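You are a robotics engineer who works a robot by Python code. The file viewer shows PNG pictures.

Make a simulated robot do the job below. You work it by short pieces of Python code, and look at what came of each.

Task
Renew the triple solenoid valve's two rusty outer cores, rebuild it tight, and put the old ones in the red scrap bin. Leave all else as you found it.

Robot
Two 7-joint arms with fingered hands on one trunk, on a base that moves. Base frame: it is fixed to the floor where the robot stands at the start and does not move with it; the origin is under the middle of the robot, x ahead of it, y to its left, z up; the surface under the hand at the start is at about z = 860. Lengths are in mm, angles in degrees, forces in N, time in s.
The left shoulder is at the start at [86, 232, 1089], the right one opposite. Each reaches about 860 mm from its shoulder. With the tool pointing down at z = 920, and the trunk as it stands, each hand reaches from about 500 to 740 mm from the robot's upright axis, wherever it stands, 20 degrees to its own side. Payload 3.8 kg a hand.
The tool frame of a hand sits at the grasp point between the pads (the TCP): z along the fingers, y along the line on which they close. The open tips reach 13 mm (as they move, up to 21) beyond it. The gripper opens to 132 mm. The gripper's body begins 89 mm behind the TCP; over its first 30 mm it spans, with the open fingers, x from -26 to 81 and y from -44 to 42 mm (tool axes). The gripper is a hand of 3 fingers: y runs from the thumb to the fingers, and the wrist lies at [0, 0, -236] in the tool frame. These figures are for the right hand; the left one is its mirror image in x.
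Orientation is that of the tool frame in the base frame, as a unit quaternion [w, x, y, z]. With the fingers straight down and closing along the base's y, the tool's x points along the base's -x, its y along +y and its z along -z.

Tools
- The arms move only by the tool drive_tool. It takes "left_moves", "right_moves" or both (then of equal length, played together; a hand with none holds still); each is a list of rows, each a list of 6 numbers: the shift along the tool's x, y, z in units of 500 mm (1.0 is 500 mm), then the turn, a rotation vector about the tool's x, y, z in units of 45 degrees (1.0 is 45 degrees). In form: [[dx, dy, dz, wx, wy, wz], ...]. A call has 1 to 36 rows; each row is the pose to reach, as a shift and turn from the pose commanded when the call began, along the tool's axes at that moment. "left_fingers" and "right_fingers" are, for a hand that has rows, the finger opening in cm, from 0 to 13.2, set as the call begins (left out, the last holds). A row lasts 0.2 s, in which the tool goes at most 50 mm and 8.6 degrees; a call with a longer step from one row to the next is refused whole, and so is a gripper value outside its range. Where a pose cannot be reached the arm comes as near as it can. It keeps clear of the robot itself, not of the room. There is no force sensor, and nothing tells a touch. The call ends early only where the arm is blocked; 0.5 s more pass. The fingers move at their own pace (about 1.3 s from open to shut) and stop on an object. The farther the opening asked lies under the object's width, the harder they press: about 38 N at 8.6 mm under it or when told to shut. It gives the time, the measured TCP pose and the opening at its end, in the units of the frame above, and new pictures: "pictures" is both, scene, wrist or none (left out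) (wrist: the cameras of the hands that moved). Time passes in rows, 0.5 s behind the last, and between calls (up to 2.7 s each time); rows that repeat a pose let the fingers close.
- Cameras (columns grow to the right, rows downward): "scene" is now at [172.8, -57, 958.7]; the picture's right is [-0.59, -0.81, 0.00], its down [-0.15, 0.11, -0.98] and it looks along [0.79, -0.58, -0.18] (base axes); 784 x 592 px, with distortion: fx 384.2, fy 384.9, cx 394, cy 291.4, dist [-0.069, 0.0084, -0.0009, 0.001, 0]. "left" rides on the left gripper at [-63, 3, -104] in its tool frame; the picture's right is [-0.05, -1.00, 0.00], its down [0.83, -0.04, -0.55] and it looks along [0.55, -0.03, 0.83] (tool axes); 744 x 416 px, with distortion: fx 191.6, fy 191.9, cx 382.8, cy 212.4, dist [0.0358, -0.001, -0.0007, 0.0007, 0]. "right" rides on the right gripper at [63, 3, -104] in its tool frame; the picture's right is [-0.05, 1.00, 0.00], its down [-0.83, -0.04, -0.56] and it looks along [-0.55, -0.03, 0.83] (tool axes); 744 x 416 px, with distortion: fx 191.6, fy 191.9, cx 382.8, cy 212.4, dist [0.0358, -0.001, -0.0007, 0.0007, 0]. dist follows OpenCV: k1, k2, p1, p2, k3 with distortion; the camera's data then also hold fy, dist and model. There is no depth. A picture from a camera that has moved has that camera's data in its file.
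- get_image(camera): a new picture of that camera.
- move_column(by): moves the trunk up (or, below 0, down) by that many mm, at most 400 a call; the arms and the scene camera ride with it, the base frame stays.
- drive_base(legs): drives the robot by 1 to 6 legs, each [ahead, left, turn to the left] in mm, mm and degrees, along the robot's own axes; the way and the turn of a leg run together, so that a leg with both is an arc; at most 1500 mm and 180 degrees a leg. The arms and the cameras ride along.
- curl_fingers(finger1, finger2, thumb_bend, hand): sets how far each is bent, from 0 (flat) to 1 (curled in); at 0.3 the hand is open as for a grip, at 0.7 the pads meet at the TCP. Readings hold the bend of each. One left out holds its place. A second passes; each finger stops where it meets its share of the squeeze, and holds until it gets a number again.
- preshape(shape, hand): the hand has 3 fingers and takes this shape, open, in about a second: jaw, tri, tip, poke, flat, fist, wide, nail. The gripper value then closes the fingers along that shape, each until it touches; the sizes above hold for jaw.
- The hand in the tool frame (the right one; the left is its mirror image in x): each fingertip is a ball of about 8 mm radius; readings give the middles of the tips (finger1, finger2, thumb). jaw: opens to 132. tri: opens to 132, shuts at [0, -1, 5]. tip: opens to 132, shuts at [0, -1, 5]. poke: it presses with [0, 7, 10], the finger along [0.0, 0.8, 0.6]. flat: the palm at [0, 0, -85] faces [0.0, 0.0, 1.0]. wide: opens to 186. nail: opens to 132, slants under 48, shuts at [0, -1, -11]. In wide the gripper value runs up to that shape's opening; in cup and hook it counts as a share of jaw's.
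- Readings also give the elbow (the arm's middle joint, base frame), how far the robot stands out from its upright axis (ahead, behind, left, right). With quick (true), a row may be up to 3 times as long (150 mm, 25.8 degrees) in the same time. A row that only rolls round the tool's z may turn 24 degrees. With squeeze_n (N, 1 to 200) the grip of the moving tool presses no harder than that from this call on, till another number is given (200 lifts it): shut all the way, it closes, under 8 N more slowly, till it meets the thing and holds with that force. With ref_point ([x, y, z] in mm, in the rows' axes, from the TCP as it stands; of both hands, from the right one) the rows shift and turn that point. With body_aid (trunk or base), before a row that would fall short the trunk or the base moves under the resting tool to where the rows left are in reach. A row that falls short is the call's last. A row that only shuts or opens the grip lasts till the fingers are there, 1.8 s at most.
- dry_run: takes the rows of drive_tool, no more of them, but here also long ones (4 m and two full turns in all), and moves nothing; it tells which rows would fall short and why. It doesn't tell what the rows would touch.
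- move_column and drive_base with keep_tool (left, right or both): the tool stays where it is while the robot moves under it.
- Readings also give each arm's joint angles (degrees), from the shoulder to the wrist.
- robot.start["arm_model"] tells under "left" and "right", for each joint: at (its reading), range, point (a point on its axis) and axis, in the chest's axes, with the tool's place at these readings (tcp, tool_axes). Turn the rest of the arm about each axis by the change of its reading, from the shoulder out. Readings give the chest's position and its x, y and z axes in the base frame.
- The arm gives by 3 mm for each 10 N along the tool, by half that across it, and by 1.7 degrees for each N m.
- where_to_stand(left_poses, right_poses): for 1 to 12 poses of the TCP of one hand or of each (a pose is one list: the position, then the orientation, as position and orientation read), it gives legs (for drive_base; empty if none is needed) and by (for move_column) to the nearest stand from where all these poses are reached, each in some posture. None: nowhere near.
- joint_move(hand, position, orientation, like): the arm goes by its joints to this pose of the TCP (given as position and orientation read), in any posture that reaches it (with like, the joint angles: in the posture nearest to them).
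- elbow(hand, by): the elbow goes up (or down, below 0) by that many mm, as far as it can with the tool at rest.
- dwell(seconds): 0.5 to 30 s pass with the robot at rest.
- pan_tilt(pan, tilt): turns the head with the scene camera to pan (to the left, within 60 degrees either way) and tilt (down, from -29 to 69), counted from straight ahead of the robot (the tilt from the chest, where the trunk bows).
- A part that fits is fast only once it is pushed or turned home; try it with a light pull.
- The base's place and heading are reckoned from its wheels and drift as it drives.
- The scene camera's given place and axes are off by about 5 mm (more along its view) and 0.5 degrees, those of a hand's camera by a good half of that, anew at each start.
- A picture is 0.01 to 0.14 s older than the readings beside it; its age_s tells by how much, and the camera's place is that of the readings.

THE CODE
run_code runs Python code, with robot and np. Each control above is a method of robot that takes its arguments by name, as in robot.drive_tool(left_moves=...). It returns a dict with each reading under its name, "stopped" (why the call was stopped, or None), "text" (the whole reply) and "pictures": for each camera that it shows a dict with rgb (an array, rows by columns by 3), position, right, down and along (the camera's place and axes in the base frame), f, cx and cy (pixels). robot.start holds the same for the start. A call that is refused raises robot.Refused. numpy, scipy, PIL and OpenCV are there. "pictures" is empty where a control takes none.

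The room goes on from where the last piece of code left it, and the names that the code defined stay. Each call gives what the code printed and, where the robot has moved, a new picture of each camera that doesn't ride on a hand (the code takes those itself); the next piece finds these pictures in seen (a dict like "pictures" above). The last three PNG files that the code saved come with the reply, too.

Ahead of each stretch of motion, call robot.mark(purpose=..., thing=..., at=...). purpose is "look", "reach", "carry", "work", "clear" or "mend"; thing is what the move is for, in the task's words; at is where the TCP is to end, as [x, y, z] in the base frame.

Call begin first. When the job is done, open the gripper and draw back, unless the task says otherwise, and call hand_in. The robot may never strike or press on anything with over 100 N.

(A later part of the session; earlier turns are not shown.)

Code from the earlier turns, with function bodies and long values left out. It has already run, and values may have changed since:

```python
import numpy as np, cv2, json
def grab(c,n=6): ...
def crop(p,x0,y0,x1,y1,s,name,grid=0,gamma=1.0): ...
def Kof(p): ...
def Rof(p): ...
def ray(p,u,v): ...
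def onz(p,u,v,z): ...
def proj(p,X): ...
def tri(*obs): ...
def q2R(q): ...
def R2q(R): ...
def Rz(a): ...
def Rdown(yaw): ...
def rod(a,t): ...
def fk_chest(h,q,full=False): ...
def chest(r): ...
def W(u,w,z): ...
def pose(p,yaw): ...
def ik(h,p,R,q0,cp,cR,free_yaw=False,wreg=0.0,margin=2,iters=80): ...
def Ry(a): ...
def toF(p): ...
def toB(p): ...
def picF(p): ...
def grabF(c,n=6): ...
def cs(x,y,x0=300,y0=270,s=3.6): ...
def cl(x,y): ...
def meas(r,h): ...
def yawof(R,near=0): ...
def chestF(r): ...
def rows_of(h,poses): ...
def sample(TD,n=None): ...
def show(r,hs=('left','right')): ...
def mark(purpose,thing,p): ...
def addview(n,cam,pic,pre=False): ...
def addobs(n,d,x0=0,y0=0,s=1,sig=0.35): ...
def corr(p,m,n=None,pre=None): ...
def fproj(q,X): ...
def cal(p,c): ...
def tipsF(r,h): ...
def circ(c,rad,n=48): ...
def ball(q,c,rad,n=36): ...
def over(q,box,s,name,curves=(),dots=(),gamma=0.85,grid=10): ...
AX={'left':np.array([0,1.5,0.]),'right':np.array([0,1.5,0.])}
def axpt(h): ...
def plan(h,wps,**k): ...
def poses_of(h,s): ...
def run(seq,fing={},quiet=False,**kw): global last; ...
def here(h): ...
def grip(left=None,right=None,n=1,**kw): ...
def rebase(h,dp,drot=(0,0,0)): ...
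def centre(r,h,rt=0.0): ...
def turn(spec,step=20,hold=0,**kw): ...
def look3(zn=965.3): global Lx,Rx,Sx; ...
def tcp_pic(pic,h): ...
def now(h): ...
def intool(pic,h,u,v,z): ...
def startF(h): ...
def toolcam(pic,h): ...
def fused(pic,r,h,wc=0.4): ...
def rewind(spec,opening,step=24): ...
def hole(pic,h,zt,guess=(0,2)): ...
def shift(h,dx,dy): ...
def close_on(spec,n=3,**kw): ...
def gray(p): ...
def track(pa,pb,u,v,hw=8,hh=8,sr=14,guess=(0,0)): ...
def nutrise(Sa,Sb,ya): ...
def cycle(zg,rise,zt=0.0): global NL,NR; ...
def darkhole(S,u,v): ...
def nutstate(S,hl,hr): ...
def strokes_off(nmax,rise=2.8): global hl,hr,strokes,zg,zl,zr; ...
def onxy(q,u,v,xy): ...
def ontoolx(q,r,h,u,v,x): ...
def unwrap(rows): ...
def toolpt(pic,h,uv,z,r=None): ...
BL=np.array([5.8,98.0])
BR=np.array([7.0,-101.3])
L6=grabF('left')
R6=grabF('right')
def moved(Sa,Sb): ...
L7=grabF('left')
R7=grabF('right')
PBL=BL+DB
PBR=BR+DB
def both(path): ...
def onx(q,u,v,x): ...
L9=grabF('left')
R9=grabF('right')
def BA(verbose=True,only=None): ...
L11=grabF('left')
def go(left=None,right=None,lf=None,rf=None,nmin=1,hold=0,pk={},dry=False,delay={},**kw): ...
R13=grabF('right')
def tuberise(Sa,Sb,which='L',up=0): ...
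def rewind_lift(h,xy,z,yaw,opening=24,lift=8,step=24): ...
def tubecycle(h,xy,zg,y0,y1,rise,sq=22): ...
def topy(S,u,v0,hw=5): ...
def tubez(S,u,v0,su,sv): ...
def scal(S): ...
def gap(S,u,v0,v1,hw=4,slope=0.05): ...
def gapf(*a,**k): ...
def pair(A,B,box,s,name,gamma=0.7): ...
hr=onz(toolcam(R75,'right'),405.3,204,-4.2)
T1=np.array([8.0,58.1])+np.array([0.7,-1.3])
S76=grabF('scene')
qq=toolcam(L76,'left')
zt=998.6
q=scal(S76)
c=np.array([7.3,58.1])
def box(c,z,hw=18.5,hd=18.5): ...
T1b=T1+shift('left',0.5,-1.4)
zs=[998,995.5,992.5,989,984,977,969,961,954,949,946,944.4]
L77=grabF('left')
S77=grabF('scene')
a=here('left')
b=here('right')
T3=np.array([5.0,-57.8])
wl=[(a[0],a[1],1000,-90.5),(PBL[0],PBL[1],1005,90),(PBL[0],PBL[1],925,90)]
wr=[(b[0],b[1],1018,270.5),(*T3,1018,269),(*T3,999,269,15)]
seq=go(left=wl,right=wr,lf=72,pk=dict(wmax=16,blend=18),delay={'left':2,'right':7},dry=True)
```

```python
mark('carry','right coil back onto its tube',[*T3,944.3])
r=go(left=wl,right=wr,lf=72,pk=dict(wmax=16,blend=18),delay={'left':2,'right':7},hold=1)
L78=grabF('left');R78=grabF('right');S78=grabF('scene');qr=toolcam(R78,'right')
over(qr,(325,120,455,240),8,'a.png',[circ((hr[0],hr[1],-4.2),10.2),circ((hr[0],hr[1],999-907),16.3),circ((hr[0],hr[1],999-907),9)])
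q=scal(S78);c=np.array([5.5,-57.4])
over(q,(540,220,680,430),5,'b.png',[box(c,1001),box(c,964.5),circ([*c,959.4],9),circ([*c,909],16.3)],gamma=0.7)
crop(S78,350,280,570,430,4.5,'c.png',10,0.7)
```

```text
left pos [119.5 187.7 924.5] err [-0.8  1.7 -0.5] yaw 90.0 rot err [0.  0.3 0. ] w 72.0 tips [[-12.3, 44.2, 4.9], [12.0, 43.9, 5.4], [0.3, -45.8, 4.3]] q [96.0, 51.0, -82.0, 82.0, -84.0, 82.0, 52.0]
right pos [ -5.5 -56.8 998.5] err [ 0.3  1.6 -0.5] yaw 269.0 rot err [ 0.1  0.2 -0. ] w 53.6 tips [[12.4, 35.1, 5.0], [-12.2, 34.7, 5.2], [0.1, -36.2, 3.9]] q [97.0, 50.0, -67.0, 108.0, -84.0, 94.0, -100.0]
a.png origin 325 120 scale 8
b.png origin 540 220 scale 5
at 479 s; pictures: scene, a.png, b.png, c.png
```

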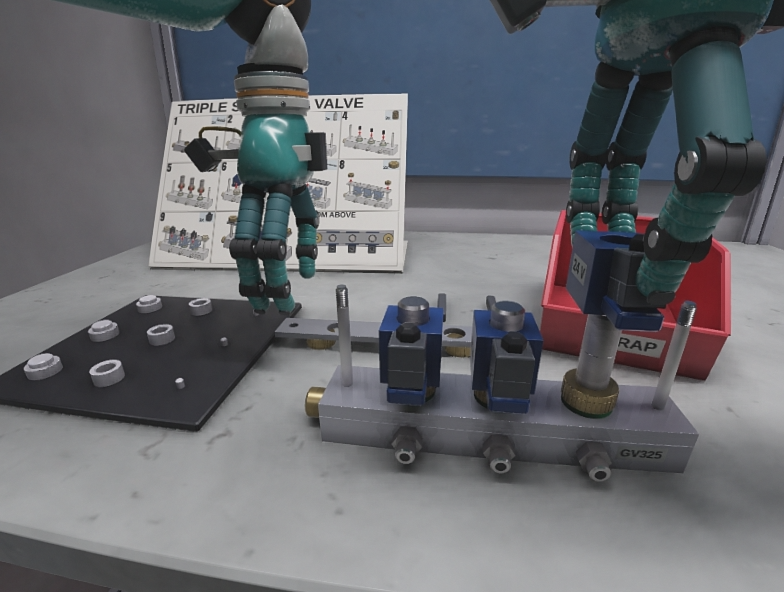

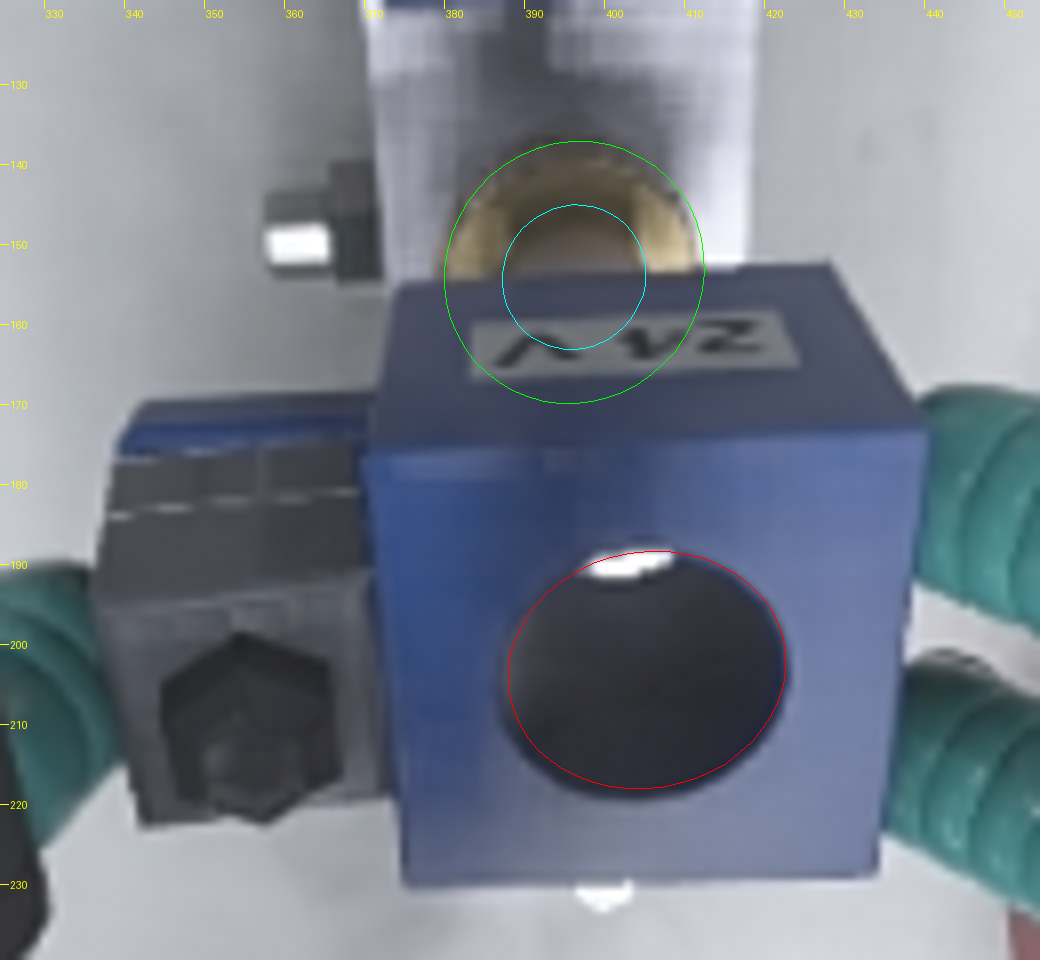

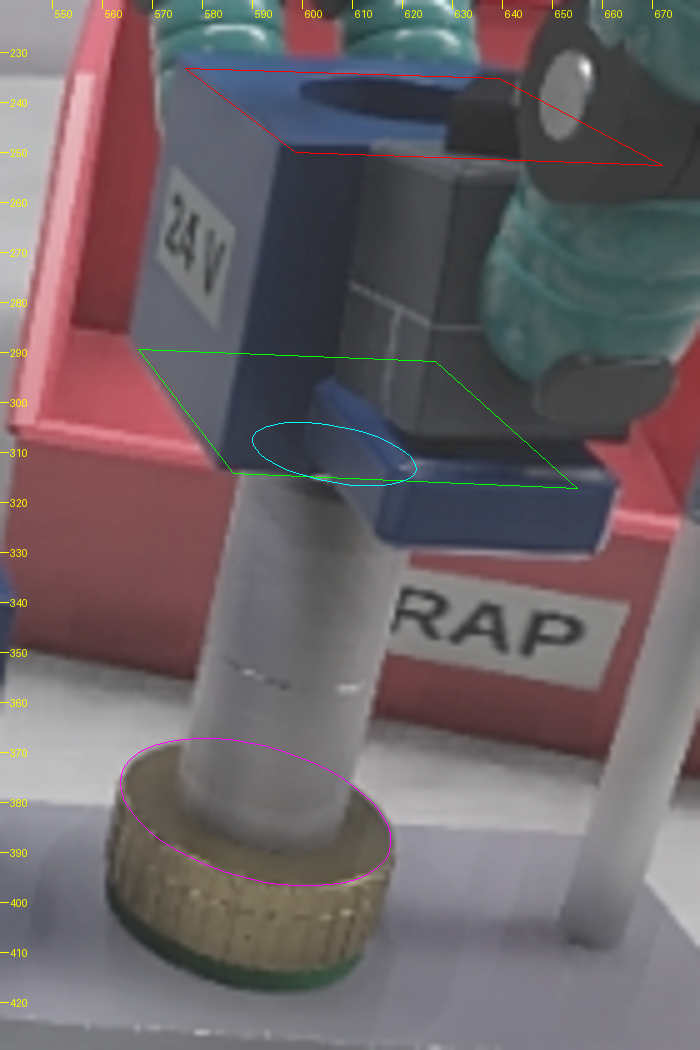

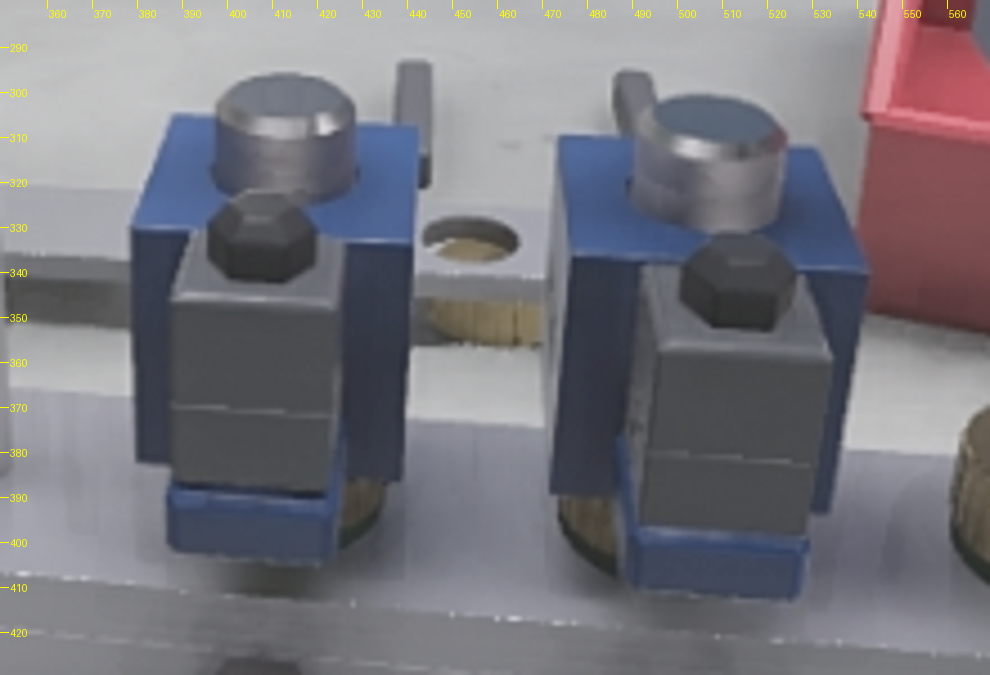

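```python
T3b=T3+shift('right',-1.3,-0.1)
zs=[998,995.5,992.5,989,984,977,969,961,954,949,946,944.0]
sl=sample(plan('left',[(PBL[0],PBL[1],880.8,90,12)]),7);sl=np.vstack([[here('left')]*3,sl,[sl[-1]]*2])
r=run({'right':np.array([[*T3b,z,269] for z in zs]),'left':sl},{'left':46})
L79=grabF('left');R79=grabF('right');S79=grabF('scene')
pair(R13,R79,(290,100,480,260),3,'a.png');crop(S79,460,260,700,440,4.5,'b.png',10,0.7);print(moved(S78,S79));pair(L9,L79,(290,100,480,290),3,'c.png')
```

```text
right pos [ -6.1 -58.9 943.9] err [-0.1  0.7 -0.1] yaw 269.0 rot err [ 0.1  0.2 -0. ] w 53.6 tips [[12.4, 35.1, 5.0], [-12.2, 34.7, 5.2], [0.1, -36.2, 3.9]] q [92.0, 49.0, -70.0, 110.0, -90.0, 90.0, -100.0]
left pos [119.4 187.2 880.7] err [-0.9  1.2 -0.1] yaw 90.0 rot err [-0.1  0.2  0. ] w 46.0 tips [[-11.7, 30.8, 5.4], [11.5, 30.8, 4.8], [-0.1, -31.6, 3.7]] q [92.0, 49.0, -83.0, 81.0, -87.0, 78.0, 51.0]
{'peg1': (array([0., 0.]), 1.0), 'port1': (array([0.2, 0. ]), 0.99), 'port3': (array([0.4, 0. ]), 0.95)}
at 485 s; pictures: scene, a.png, b.png, c.png
```

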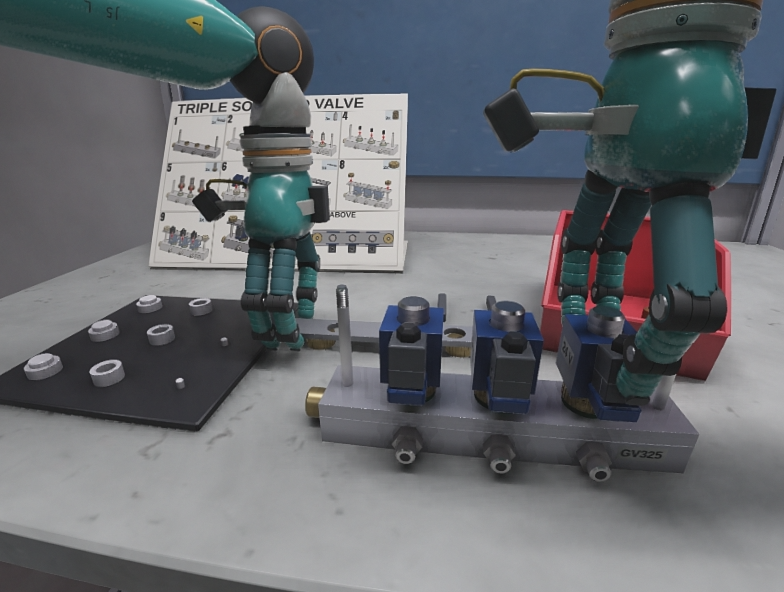

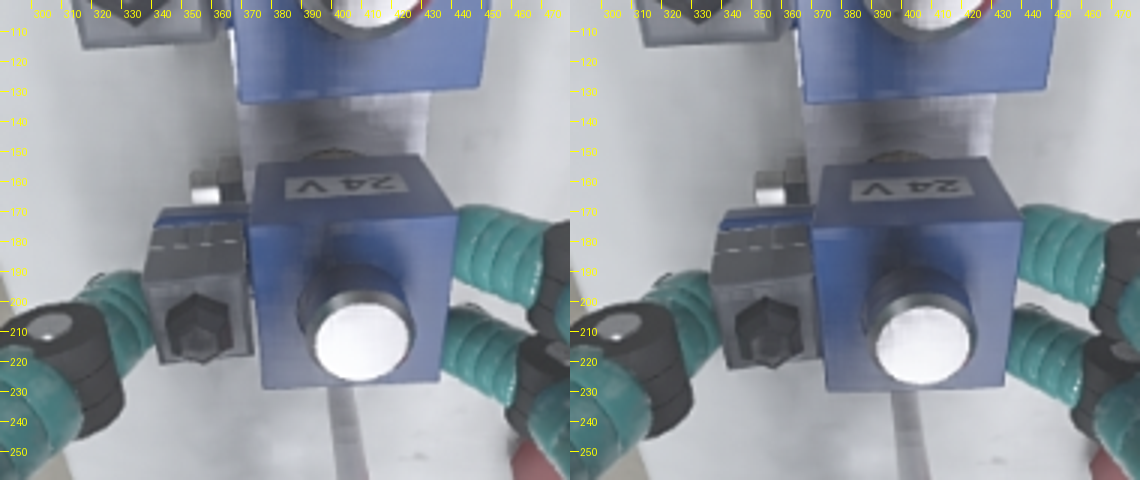

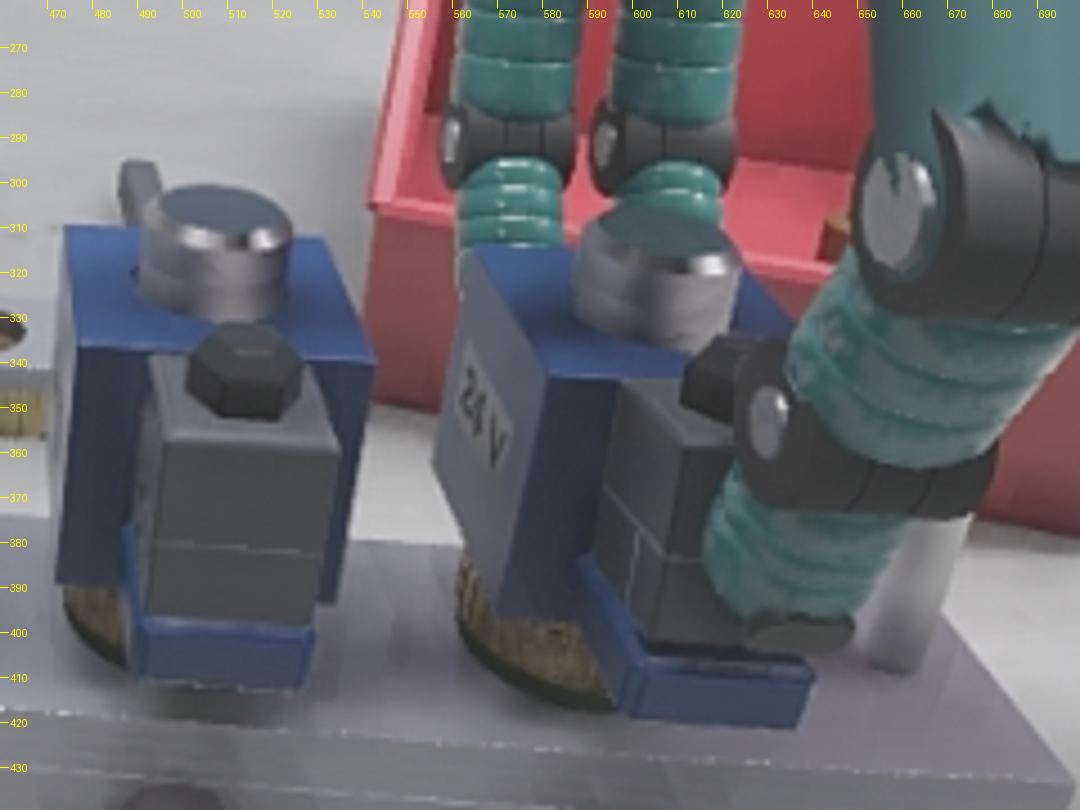

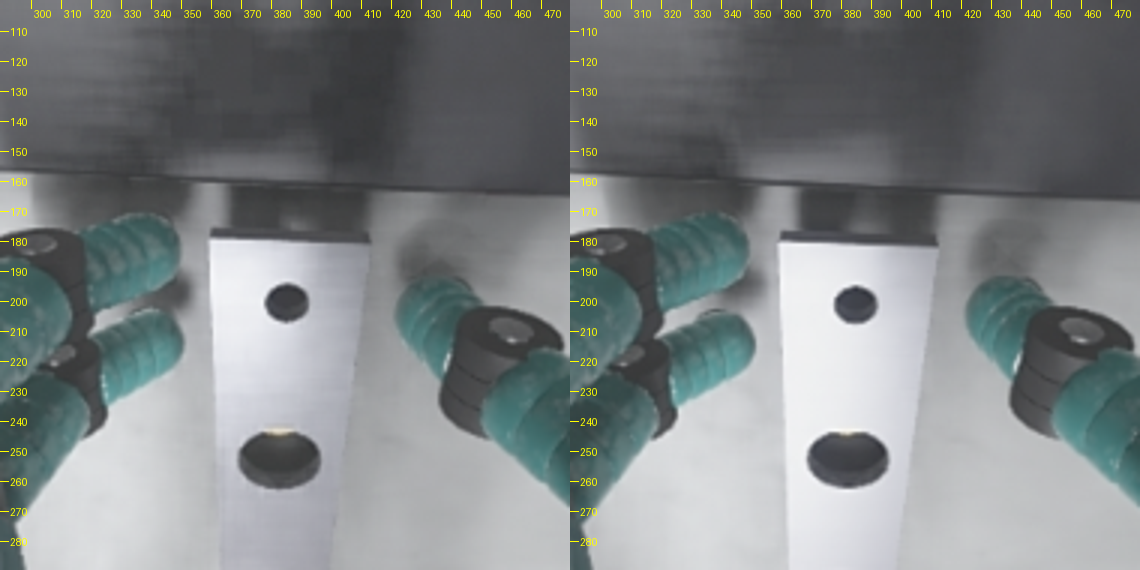

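```python
AX['right']=np.zeros(3);b=here('right')
mark('reach','the bar',[PBR[0],PBR[1],880.1])
wr=[(b[0],b[1],1000,269),(PBR[0],PBR[1],1005,90),(PBR[0],PBR[1],945,90)]
r=go(right=wr,rf=72,pk=dict(wmax=18,blend=18),delay={'right':2})
r=go(right=[(PBR[0],PBR[1],880.1,90,25)],rf=46,hold=1)
R80=grabF('right');S80=grabF('scene')
pair(R9,R80,(290,100,480,290),3,'a.png');crop(S80,340,270,720,440,3,'b.png',20,0.7);pair(L7,R7,(290,100,480,290),3,'c.png')
print(track(R9,R80,386,200,14,14),track(L9,L79,385,201,14,14))
```

```text
right pos [122.6 -11.2 944.8] err [ 1.1  2.1 -0.2] yaw 89.9 rot err [-0.1 -0.1 -0.1] w 72.0 tips [[12.2, 43.2, 4.9], [-12.5, 44.4, 5.4], [-1.1, -45.0, 4.2]] q [100.0, 33.0, -78.0, 70.0, -86.0, 86.0, 58.0]
right pos [122.2 -11.7 879.6] err [ 0.7  1.6 -0.5] yaw 90.0 rot err [ 0.  -0.2  0. ] w 44.9 tips [[12.1, 31.0, 6.4], [-12.4, 29.9, 4.9], [-0.2, -32.1, 4.2]] q [95.0, 30.0, -81.0, 68.0, -89.0, 81.0, 57.0]
(array([ 0.8, -1.4]), 0.99) (array([-0.4,  0.6]), 0.98)
at 491 s; pictures: scene, a.png, b.png, c.png
```

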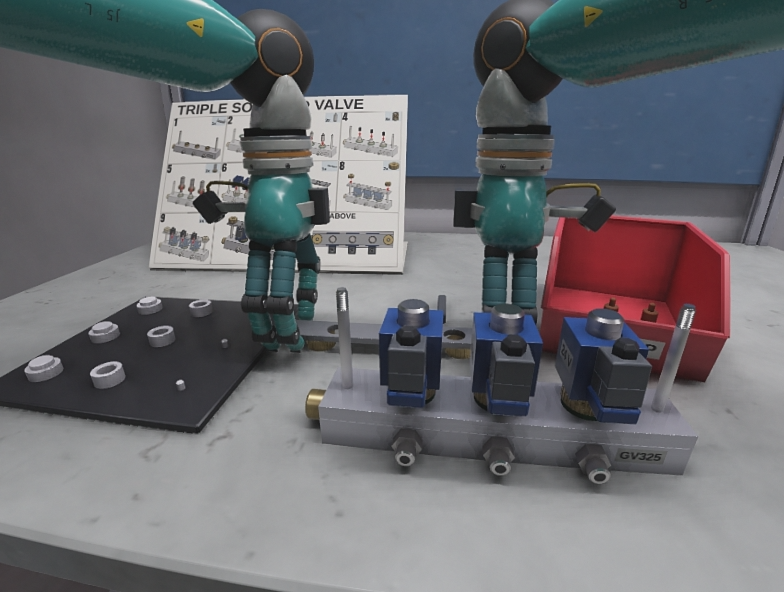

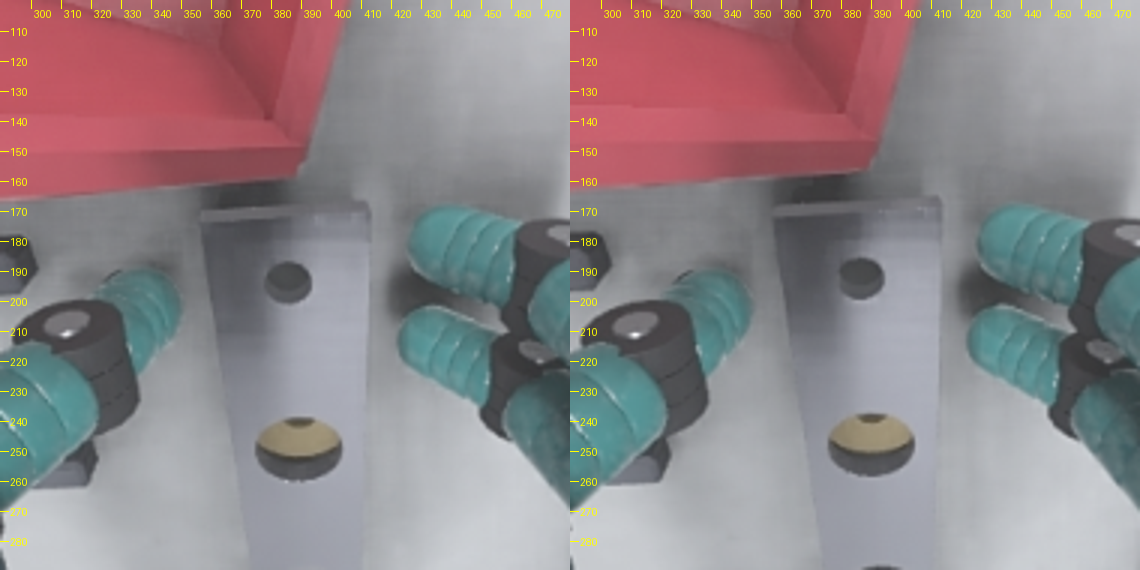

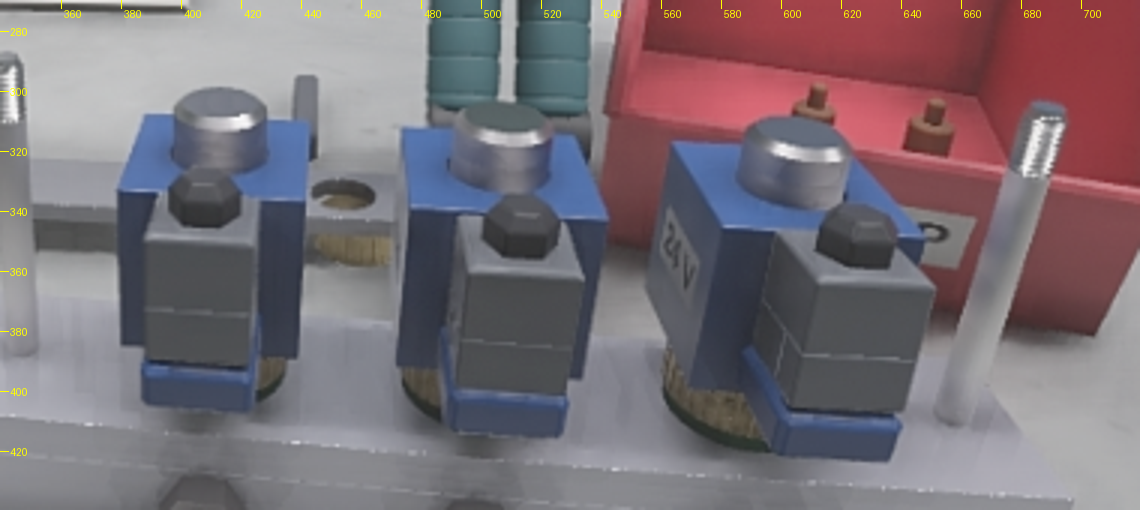

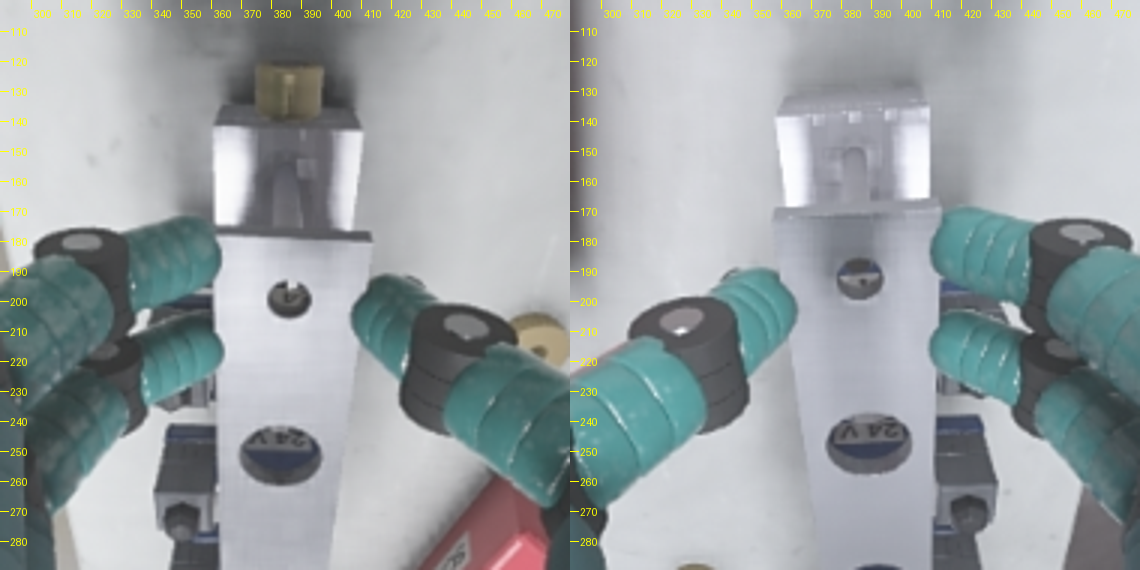

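```python
PBL2=np.array(PBL)+shift('left',0.2,0);PBR2=np.array(PBR)+shift('right',0.3,0.2)
r=close_on({'left':(PBL2,880.8),'right':(PBR2,880.1)},n=2,squeeze_n=16)
L81=grabF('left');R81=grabF('right')
pair(L7,L81,(320,150,450,280),4,'a.png');pair(R7,R81,(320,150,450,280),4,'b.png')
print(track(L7,L81,385,180,28,8),track(R7,R81,385,172,30,8))
```

```text
left pos [119.1 186.4 880. ] err [-1.2  0.6 -0.8] yaw 90.1 rot err [-0.1  0.2  0.1] w 28.7 tips [[-12.2, 22.6, 4.8], [11.8, 21.3, 4.8], [-0.3, -22.6, 4.4]] q [92.0, 49.0, -83.0, 81.0, -87.0, 78.0, 52.0]
right pos [123.  -13.2 880.9] err [1.7 0.4 0.8] yaw 90.0 rot err [-0.1 -0.1  0. ] w 28.3 tips [[11.9, 20.7, 4.9], [-11.8, 22.1, 4.7], [0.6, -22.2, 4.1]] q [95.0, 30.0, -81.0, 68.0, -89.0, 81.0, 57.0]
(array([-1.2,  0.6]), 0.73) (array([-10.4,  -9.4]), 0.42)
at 493 s; pictures: scene, a.png, b.png
```

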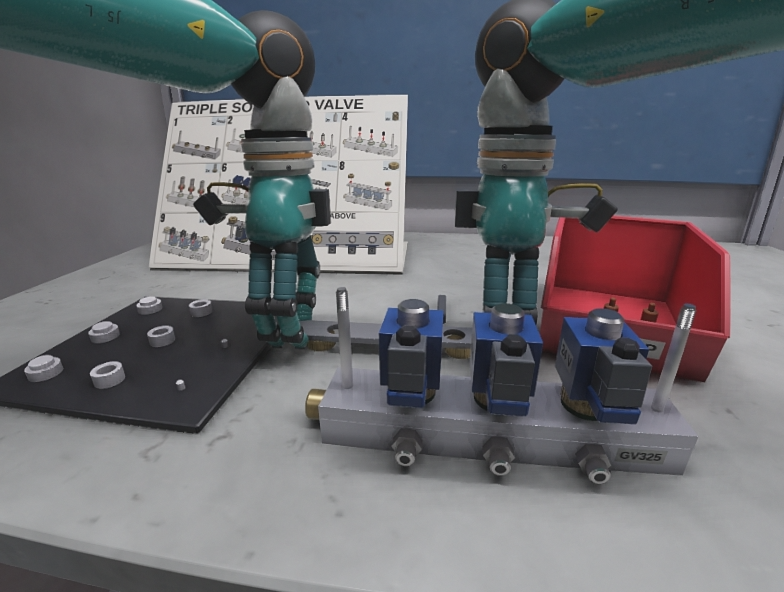

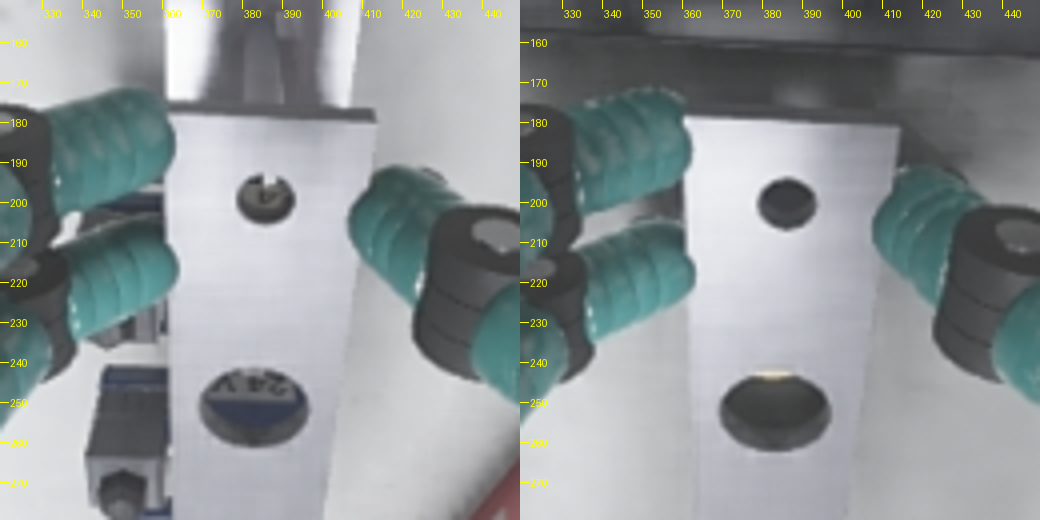

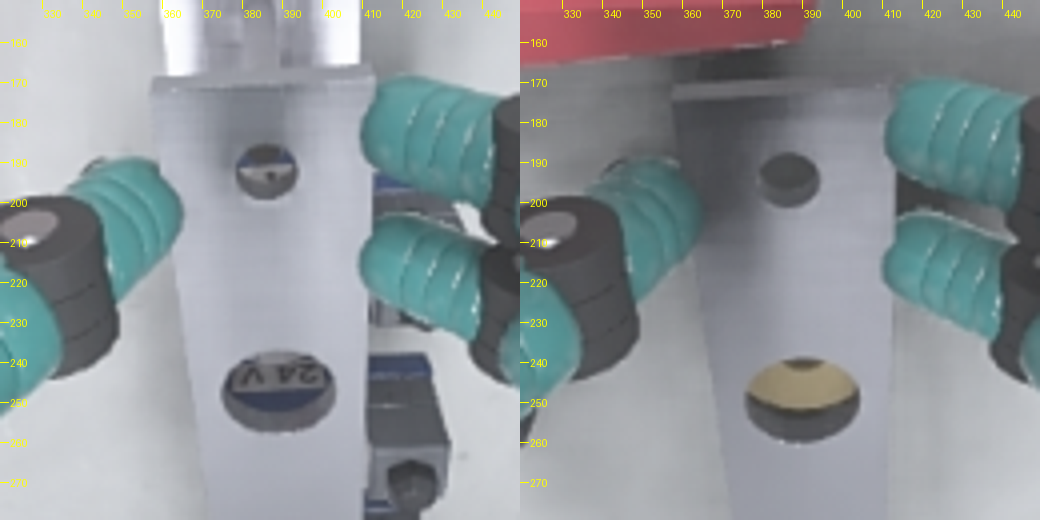

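```python
a=here('left');b=here('right');c0=(a[:2]+b[:2])/2;d0=(a[:2]-b[:2])/2
th0=np.degrees(np.arctan2(-d0[0],d0[1]));print(a,b,th0)
BL2=np.array([8.3,99.8]);BR2=np.array([4.7,-99.8]);c1=(BL2+BR2)/2;d1=(BL2-BR2)/2;th1=np.degrees(np.arctan2(-d1[0],d1[1]));print(th1)
def barseq(cs_,zs,ths,half,dz=-0.7):
    Ls=[];Rs=[]
    for c,z,t in zip(cs_,zs,ths):
        u=np.array([-np.sin(np.radians(t)),np.cos(np.radians(t))])*half
        Ls.append([*(c+u),z,90+t-th0]);Rs.append([*(c-u),z+dz,90+t-th0])
    return {'left':np.array(Ls),'right':np.array(Rs)}
half=np.linalg.norm(d0)
tgt=a[:2]+c1-c0
s=plan('left',[(a[0],a[1],890,90,8),(a[0],a[1],998,90,30),(*tgt,998,90,30),(*tgt,980,90,12)],acc=9,blend=16)
s=sample(s,int(np.ceil(s[0][-1])));u=np.linalg.norm(s[:,:2]-a[:2],axis=1)/np.linalg.norm(c1-c0)
seq=barseq(c0+np.outer(u,c1-c0),s[:,2],th0+u*(th1-th0),half)
seq={h:np.vstack([v,v[-1:]]) for h,v in seq.items()}
print(np.hstack([seq['left'],seq['right']]))
print(robot.dry_run(**{h+'_moves':unwrap(rows_of(h,poses_of(h,v))) for h,v in seq.items()})['text'][:60])
mark('carry','the bar back onto the studs',[*BL2,957])
r=run(seq)
L82=grabF('left');R82=grabF('right');S82=grabF('scene')
pair(L7,L82,(330,110,440,220),5,'a.png');pair(R7,R82,(330,110,440,220),5,'b.png');crop(S82,290,220,760,370,2.6,'c.png',20,0.7)
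```

```text
[120.3 185.8 880.8  90. ] [121.3 -13.6 880.1  90. ] 0.28733851142311534
-1.033278780751337
[[120.3 185.8 885.   90.  121.3 -13.6 884.3  90. ]
 [120.3 185.8 896.   90.  121.3 -13.6 895.3  90. ]
 [120.3 185.8 915.3  90.  121.3 -13.6 914.6  90. ]
 [120.3 185.8 942.5  90.  121.3 -13.6 941.8  90. ]
 [120.3 185.8 971.5  90.  121.3 -13.6 970.8  90. ]
 [113.6 180.6 996.9  89.9 114.3 -18.8 996.2  89.9]
 [ 91.  163.3 998.   89.7  90.8 -36.1 997.3  89.7]
 [ 68.3 145.8 998.   89.4  67.2 -53.6 997.3  89.4]
 [ 45.6 128.4 998.   89.1  43.6 -71.  997.3  89.1]
 [ 24.3 112.  998.   88.9  21.4 -87.4 997.3  88.9]
 [  9.6 100.7 995.6  88.7   6.1 -98.7 994.9  88.7]
 [  8.3  99.7 984.2  88.7   4.7 -99.7 983.5  88.7]
 [  8.3  99.7 980.   88.7   4.7 -99.7 979.3  88.7]
 [  8.3  99.7 980.   88.7   4.7 -99.7 979.3  88.7]]
every row is in reach
left fingertips at the last pose, as n
left pos [  7.6  99.9 979.5] err [-0.7  0.2 -0.5] yaw 88.9 rot err [0.2 0.4 0.2] w 28.7 tips [[-12.2, 21.2, 5.2], [11.8, 21.3, 4.8], [-0.3, -22.6, 4.4]] q [104.0, 50.0, -79.0, 106.0, -81.0, 85.0, 76.0]
right pos [  5.2 -99.8 980. ] err [ 0.5 -0.2  0.7] yaw 88.6 rot err [ 0.2  0.  -0.1] w 28.1 tips [[11.9, 20.7, 4.9], [-11.8, 22.1, 4.7], [0.6, -22.2, 4.1]] q [98.0, 58.0, -74.0, 110.0, -83.0, 87.0, 74.0]
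at 496 s; pictures: scene, a.png, b.png, c.png
```

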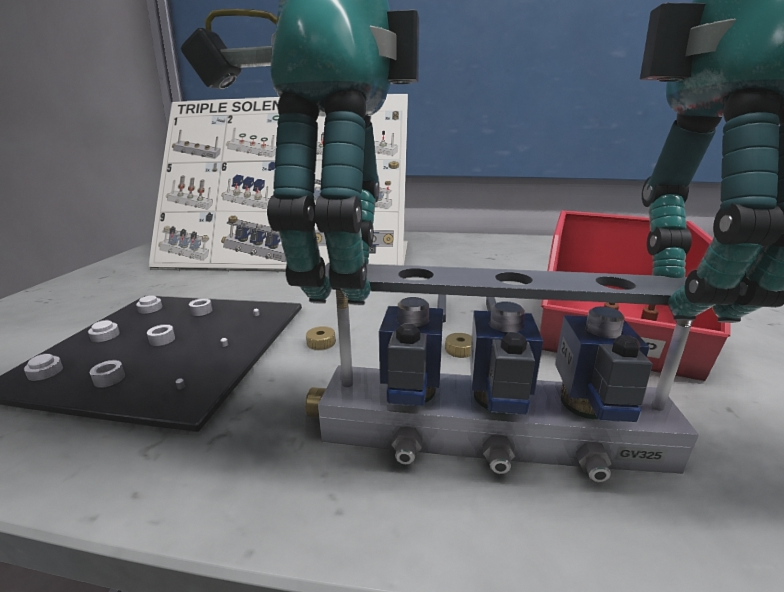

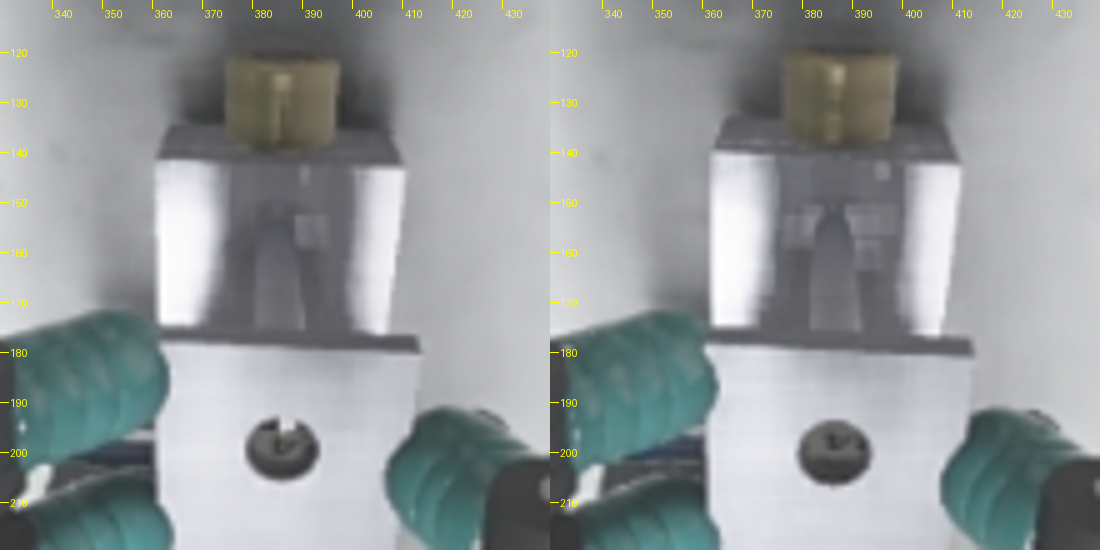

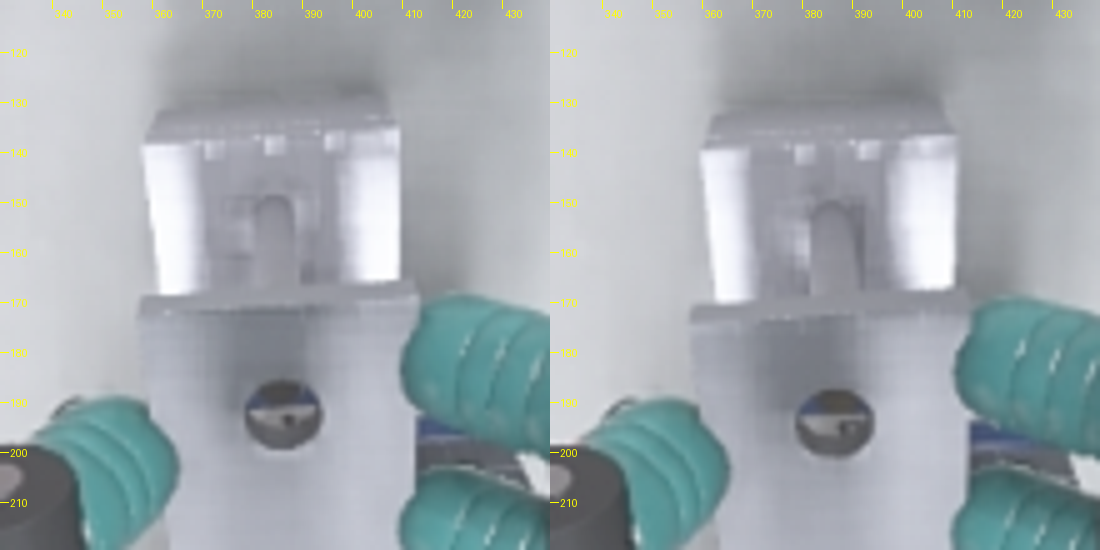

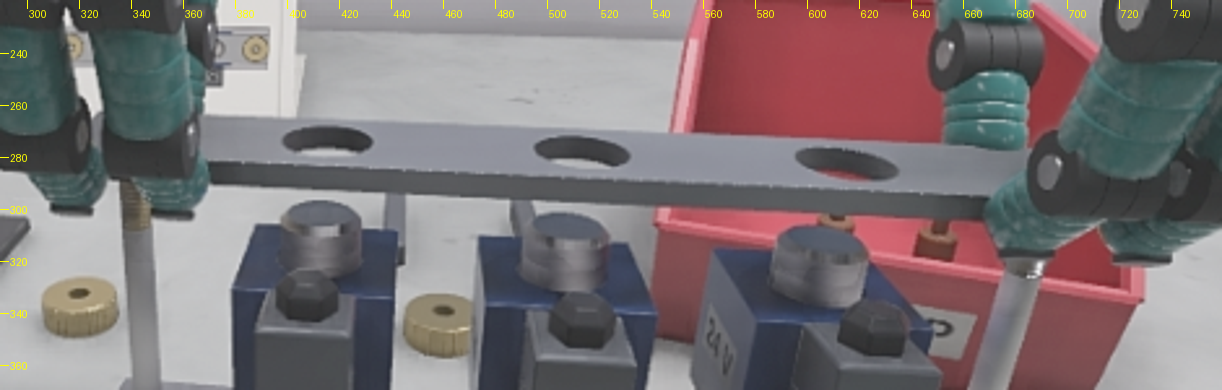

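```python
print('L valve',track(L7,L82,386,135,24,14,6),'hole',track(L7,L82,381,251,18,13,6),track(L7,L82,386,180,24,6,4))
print('R valve',track(R7,R82,385,140,28,10,6),'hole',track(R7,R82,389,248,18,13,6),track(R7,R82,386,192,10,10,4))
q=scal(S82);print(q.get('n'))
tubes=[(8.2,58.1),(7.0,0.4),(5.6,-57.4)]
over(q,(380,255,650,330),4.6,'c.png',[circ([*t,959.4],9) for t in tubes]+[circ([*t,976.8],10) for t in tubes],gamma=0.7)
qq=toolcam(L82,'left');qr=toolcam(R82,'right')
print('L hole',onz(qq,386.4,200.3,3),'stud base',onz(qq,386.4,154.3,979.7-893))
print('R hole',onz(qr,386.6,194.3,2.7),'stud base',onz(qr,385.8,153.8,979.7-893))
q7=toolcam(L7,'left');r7=toolcam(R7,'right')
print('L7 hole',onz(q7,386.0,199.4,3),'stud base',onz(q7,385.3,155.3,979.7-893))
print('R7 hole',onz(r7,386.1,192.6,2.7),'stud base',onz(r7,384.3,152.5,979.7-893))
```

```text
L valve (array([ 1. , -1.2]), 0.98) hole (array([0.2, 0.8]), 0.98) (array([-0.2,  0.6]), 0.97)
R valve (array([1., 1.]), 0.93) hole (array([0.6, 1.6]), 0.99) (array([0.2, 1.6]), 0.96)
6
c.png origin 380 255 scale 4.6
L hole [-1.3 -0.9  3. ] stud base [-5.1 -2.  86.7]
R hole [4.  1.5 2.7] stud base [ 3.4  1.8 86.7]
L7 hole [-2.  -0.6  3. ] stud base [-4.  -1.  86.7]
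R7 hole [5.2 1.2 2.7] stud base [ 4.7  0.4 86.7]
at 496 s; pictures: c.png
```

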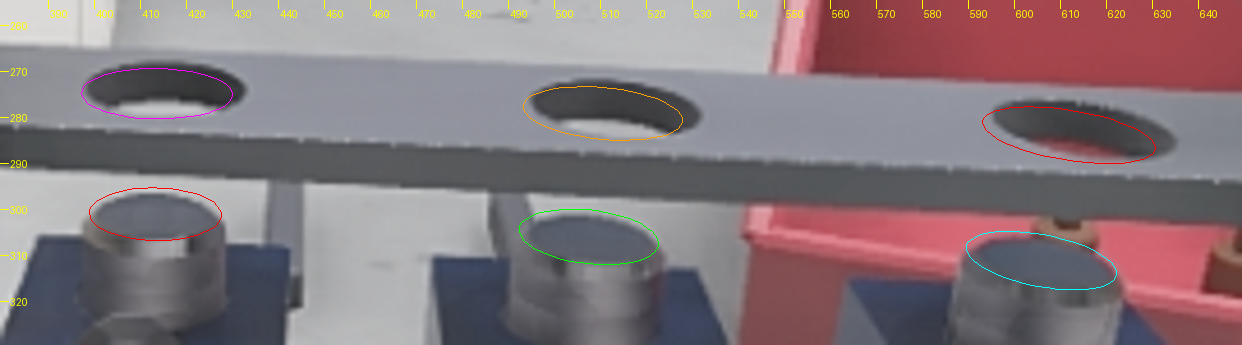

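```python
BL3=BL2+[0.6,1.2];BR3=BR2+[-0.9,1.3];c2=(BL3+BR3)/2;d2=(BL3-BR3)/2;th2=np.degrees(np.arctan2(-d2[0],d2[1]))
zs=[979.6,978,976,974,972,970]
r=run(barseq([c2]*len(zs),zs,[th2]*len(zs),half))
L83=grabF('left');R83=grabF('right');S83=grabF('scene')
pair(L82,L83,(340,130,430,220),6,'a.png');pair(R82,R83,(340,130,430,220),6,'b.png');crop(S83,290,220,760,370,2.6,'c.png',20,0.7);print(moved(S82,S83))
```

```text
left pos [  8.4 101.5 969.6] err [-0.4  0.6 -0.4] yaw 88.5 rot err [0.3 0.4 0.2] w 28.7 tips [[-12.2, 21.2, 5.2], [11.8, 21.3, 4.8], [-0.3, -22.6, 4.4]] q [103.0, 50.0, -80.0, 106.0, -82.0, 84.0, 76.0]
right pos [  4.3 -97.6 969.3] err [ 0.5  0.8 -0. ] yaw 88.0 rot err [ 0.2  0.  -0.2] w 28.1 tips [[11.9, 20.7, 4.9], [-11.8, 22.1, 4.7], [0.6, -22.2, 4.1]] q [97.0, 57.0, -75.0, 110.0, -84.0, 87.0, 75.0]
{'peg1': (array([0., 0.]), 0.99), 'port1': (array([0., 0.]), 0.99), 'port3': (array([0.2, 0. ]), 0.99)}
at 498 s; pictures: scene, a.png, b.png, c.png
```

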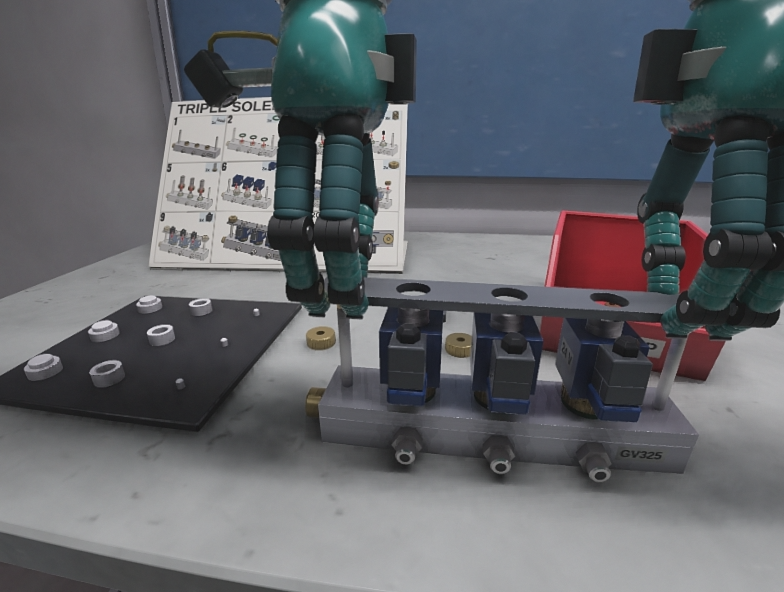

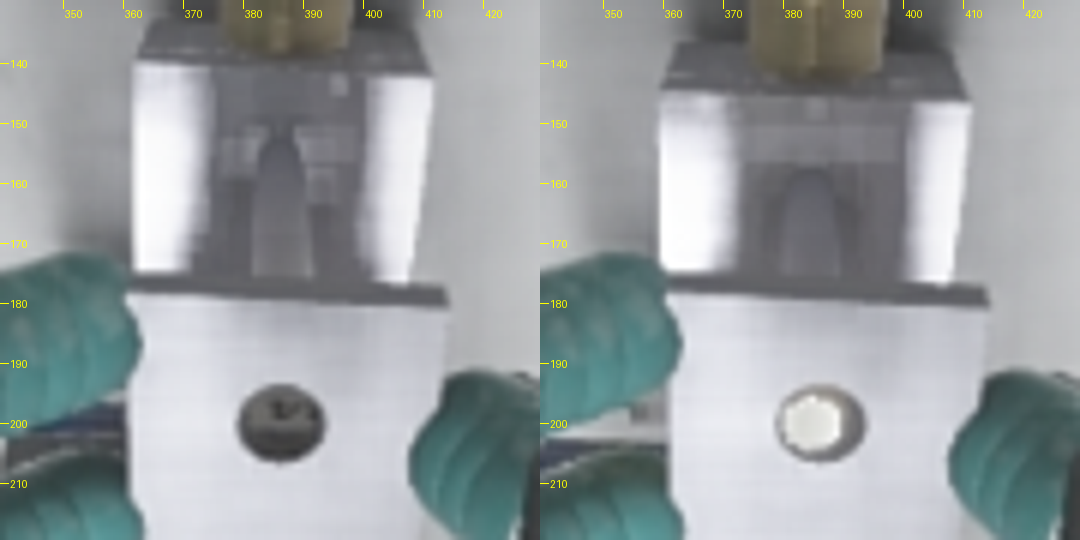

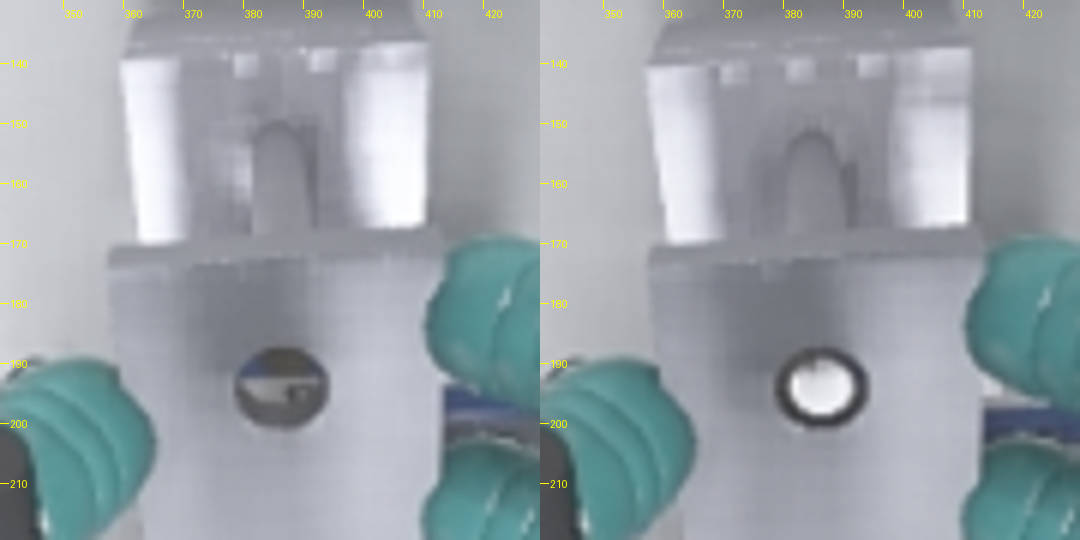

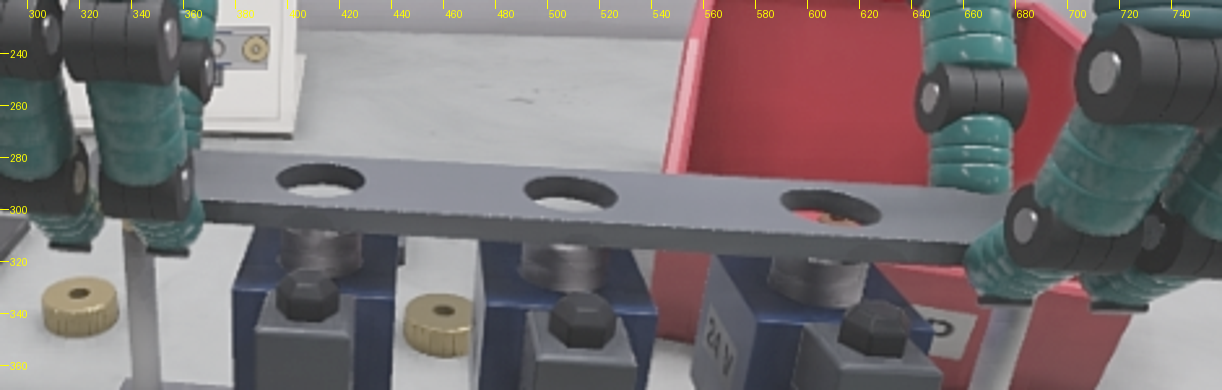

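```python
BL4=BL3+[-0.8,0];BR4=BR3+[0.1,0];c3=(BL4+BR4)/2;d3=(BL4-BR4)/2;th3=np.degrees(np.arctan2(-d3[0],d3[1]))
zs=[969,967,964.5,962,959.5,957.6,956.8]
r=run(barseq([c3]*len(zs),zs,[th3]*len(zs),half))
L84=grabF('left');R84=grabF('right');S84=grabF('scene')
pair(L6,L84,(320,130,450,290),4,'a.png');pair(R6,R84,(320,130,450,290),4,'b.png');crop(S84,290,250,760,400,2.6,'c.png',20,0.7);print(moved(S82,S84))
```

```text
left pos [  6.6 101.5 955.8] err [-1.5  0.6 -1. ] yaw 88.5 rot err [ 0.3  0.4 -0. ] w 28.7 tips [[-12.2, 21.2, 5.2], [11.8, 21.3, 4.8], [-0.3, -22.6, 4.4]] q [102.0, 49.0, -81.0, 106.0, -83.0, 83.0, 76.0]
right pos [  4.9 -97.9 956.5] err [1.  0.5 0.4] yaw 88.6 rot err [0.1 0.2 0.1] w 28.1 tips [[11.9, 20.7, 4.9], [-11.8, 22.1, 4.7], [0.6, -22.2, 4.1]] q [97.0, 57.0, -77.0, 110.0, -85.0, 85.0, 75.0]
{'peg1': (array([0.2, 0.4]), 0.99), 'port1': (array([0.2, 0.6]), 0.99), 'port3': (array([0. , 0.6]), 0.98)}
at 499 s; pictures: scene, a.png, b.png, c.png
```

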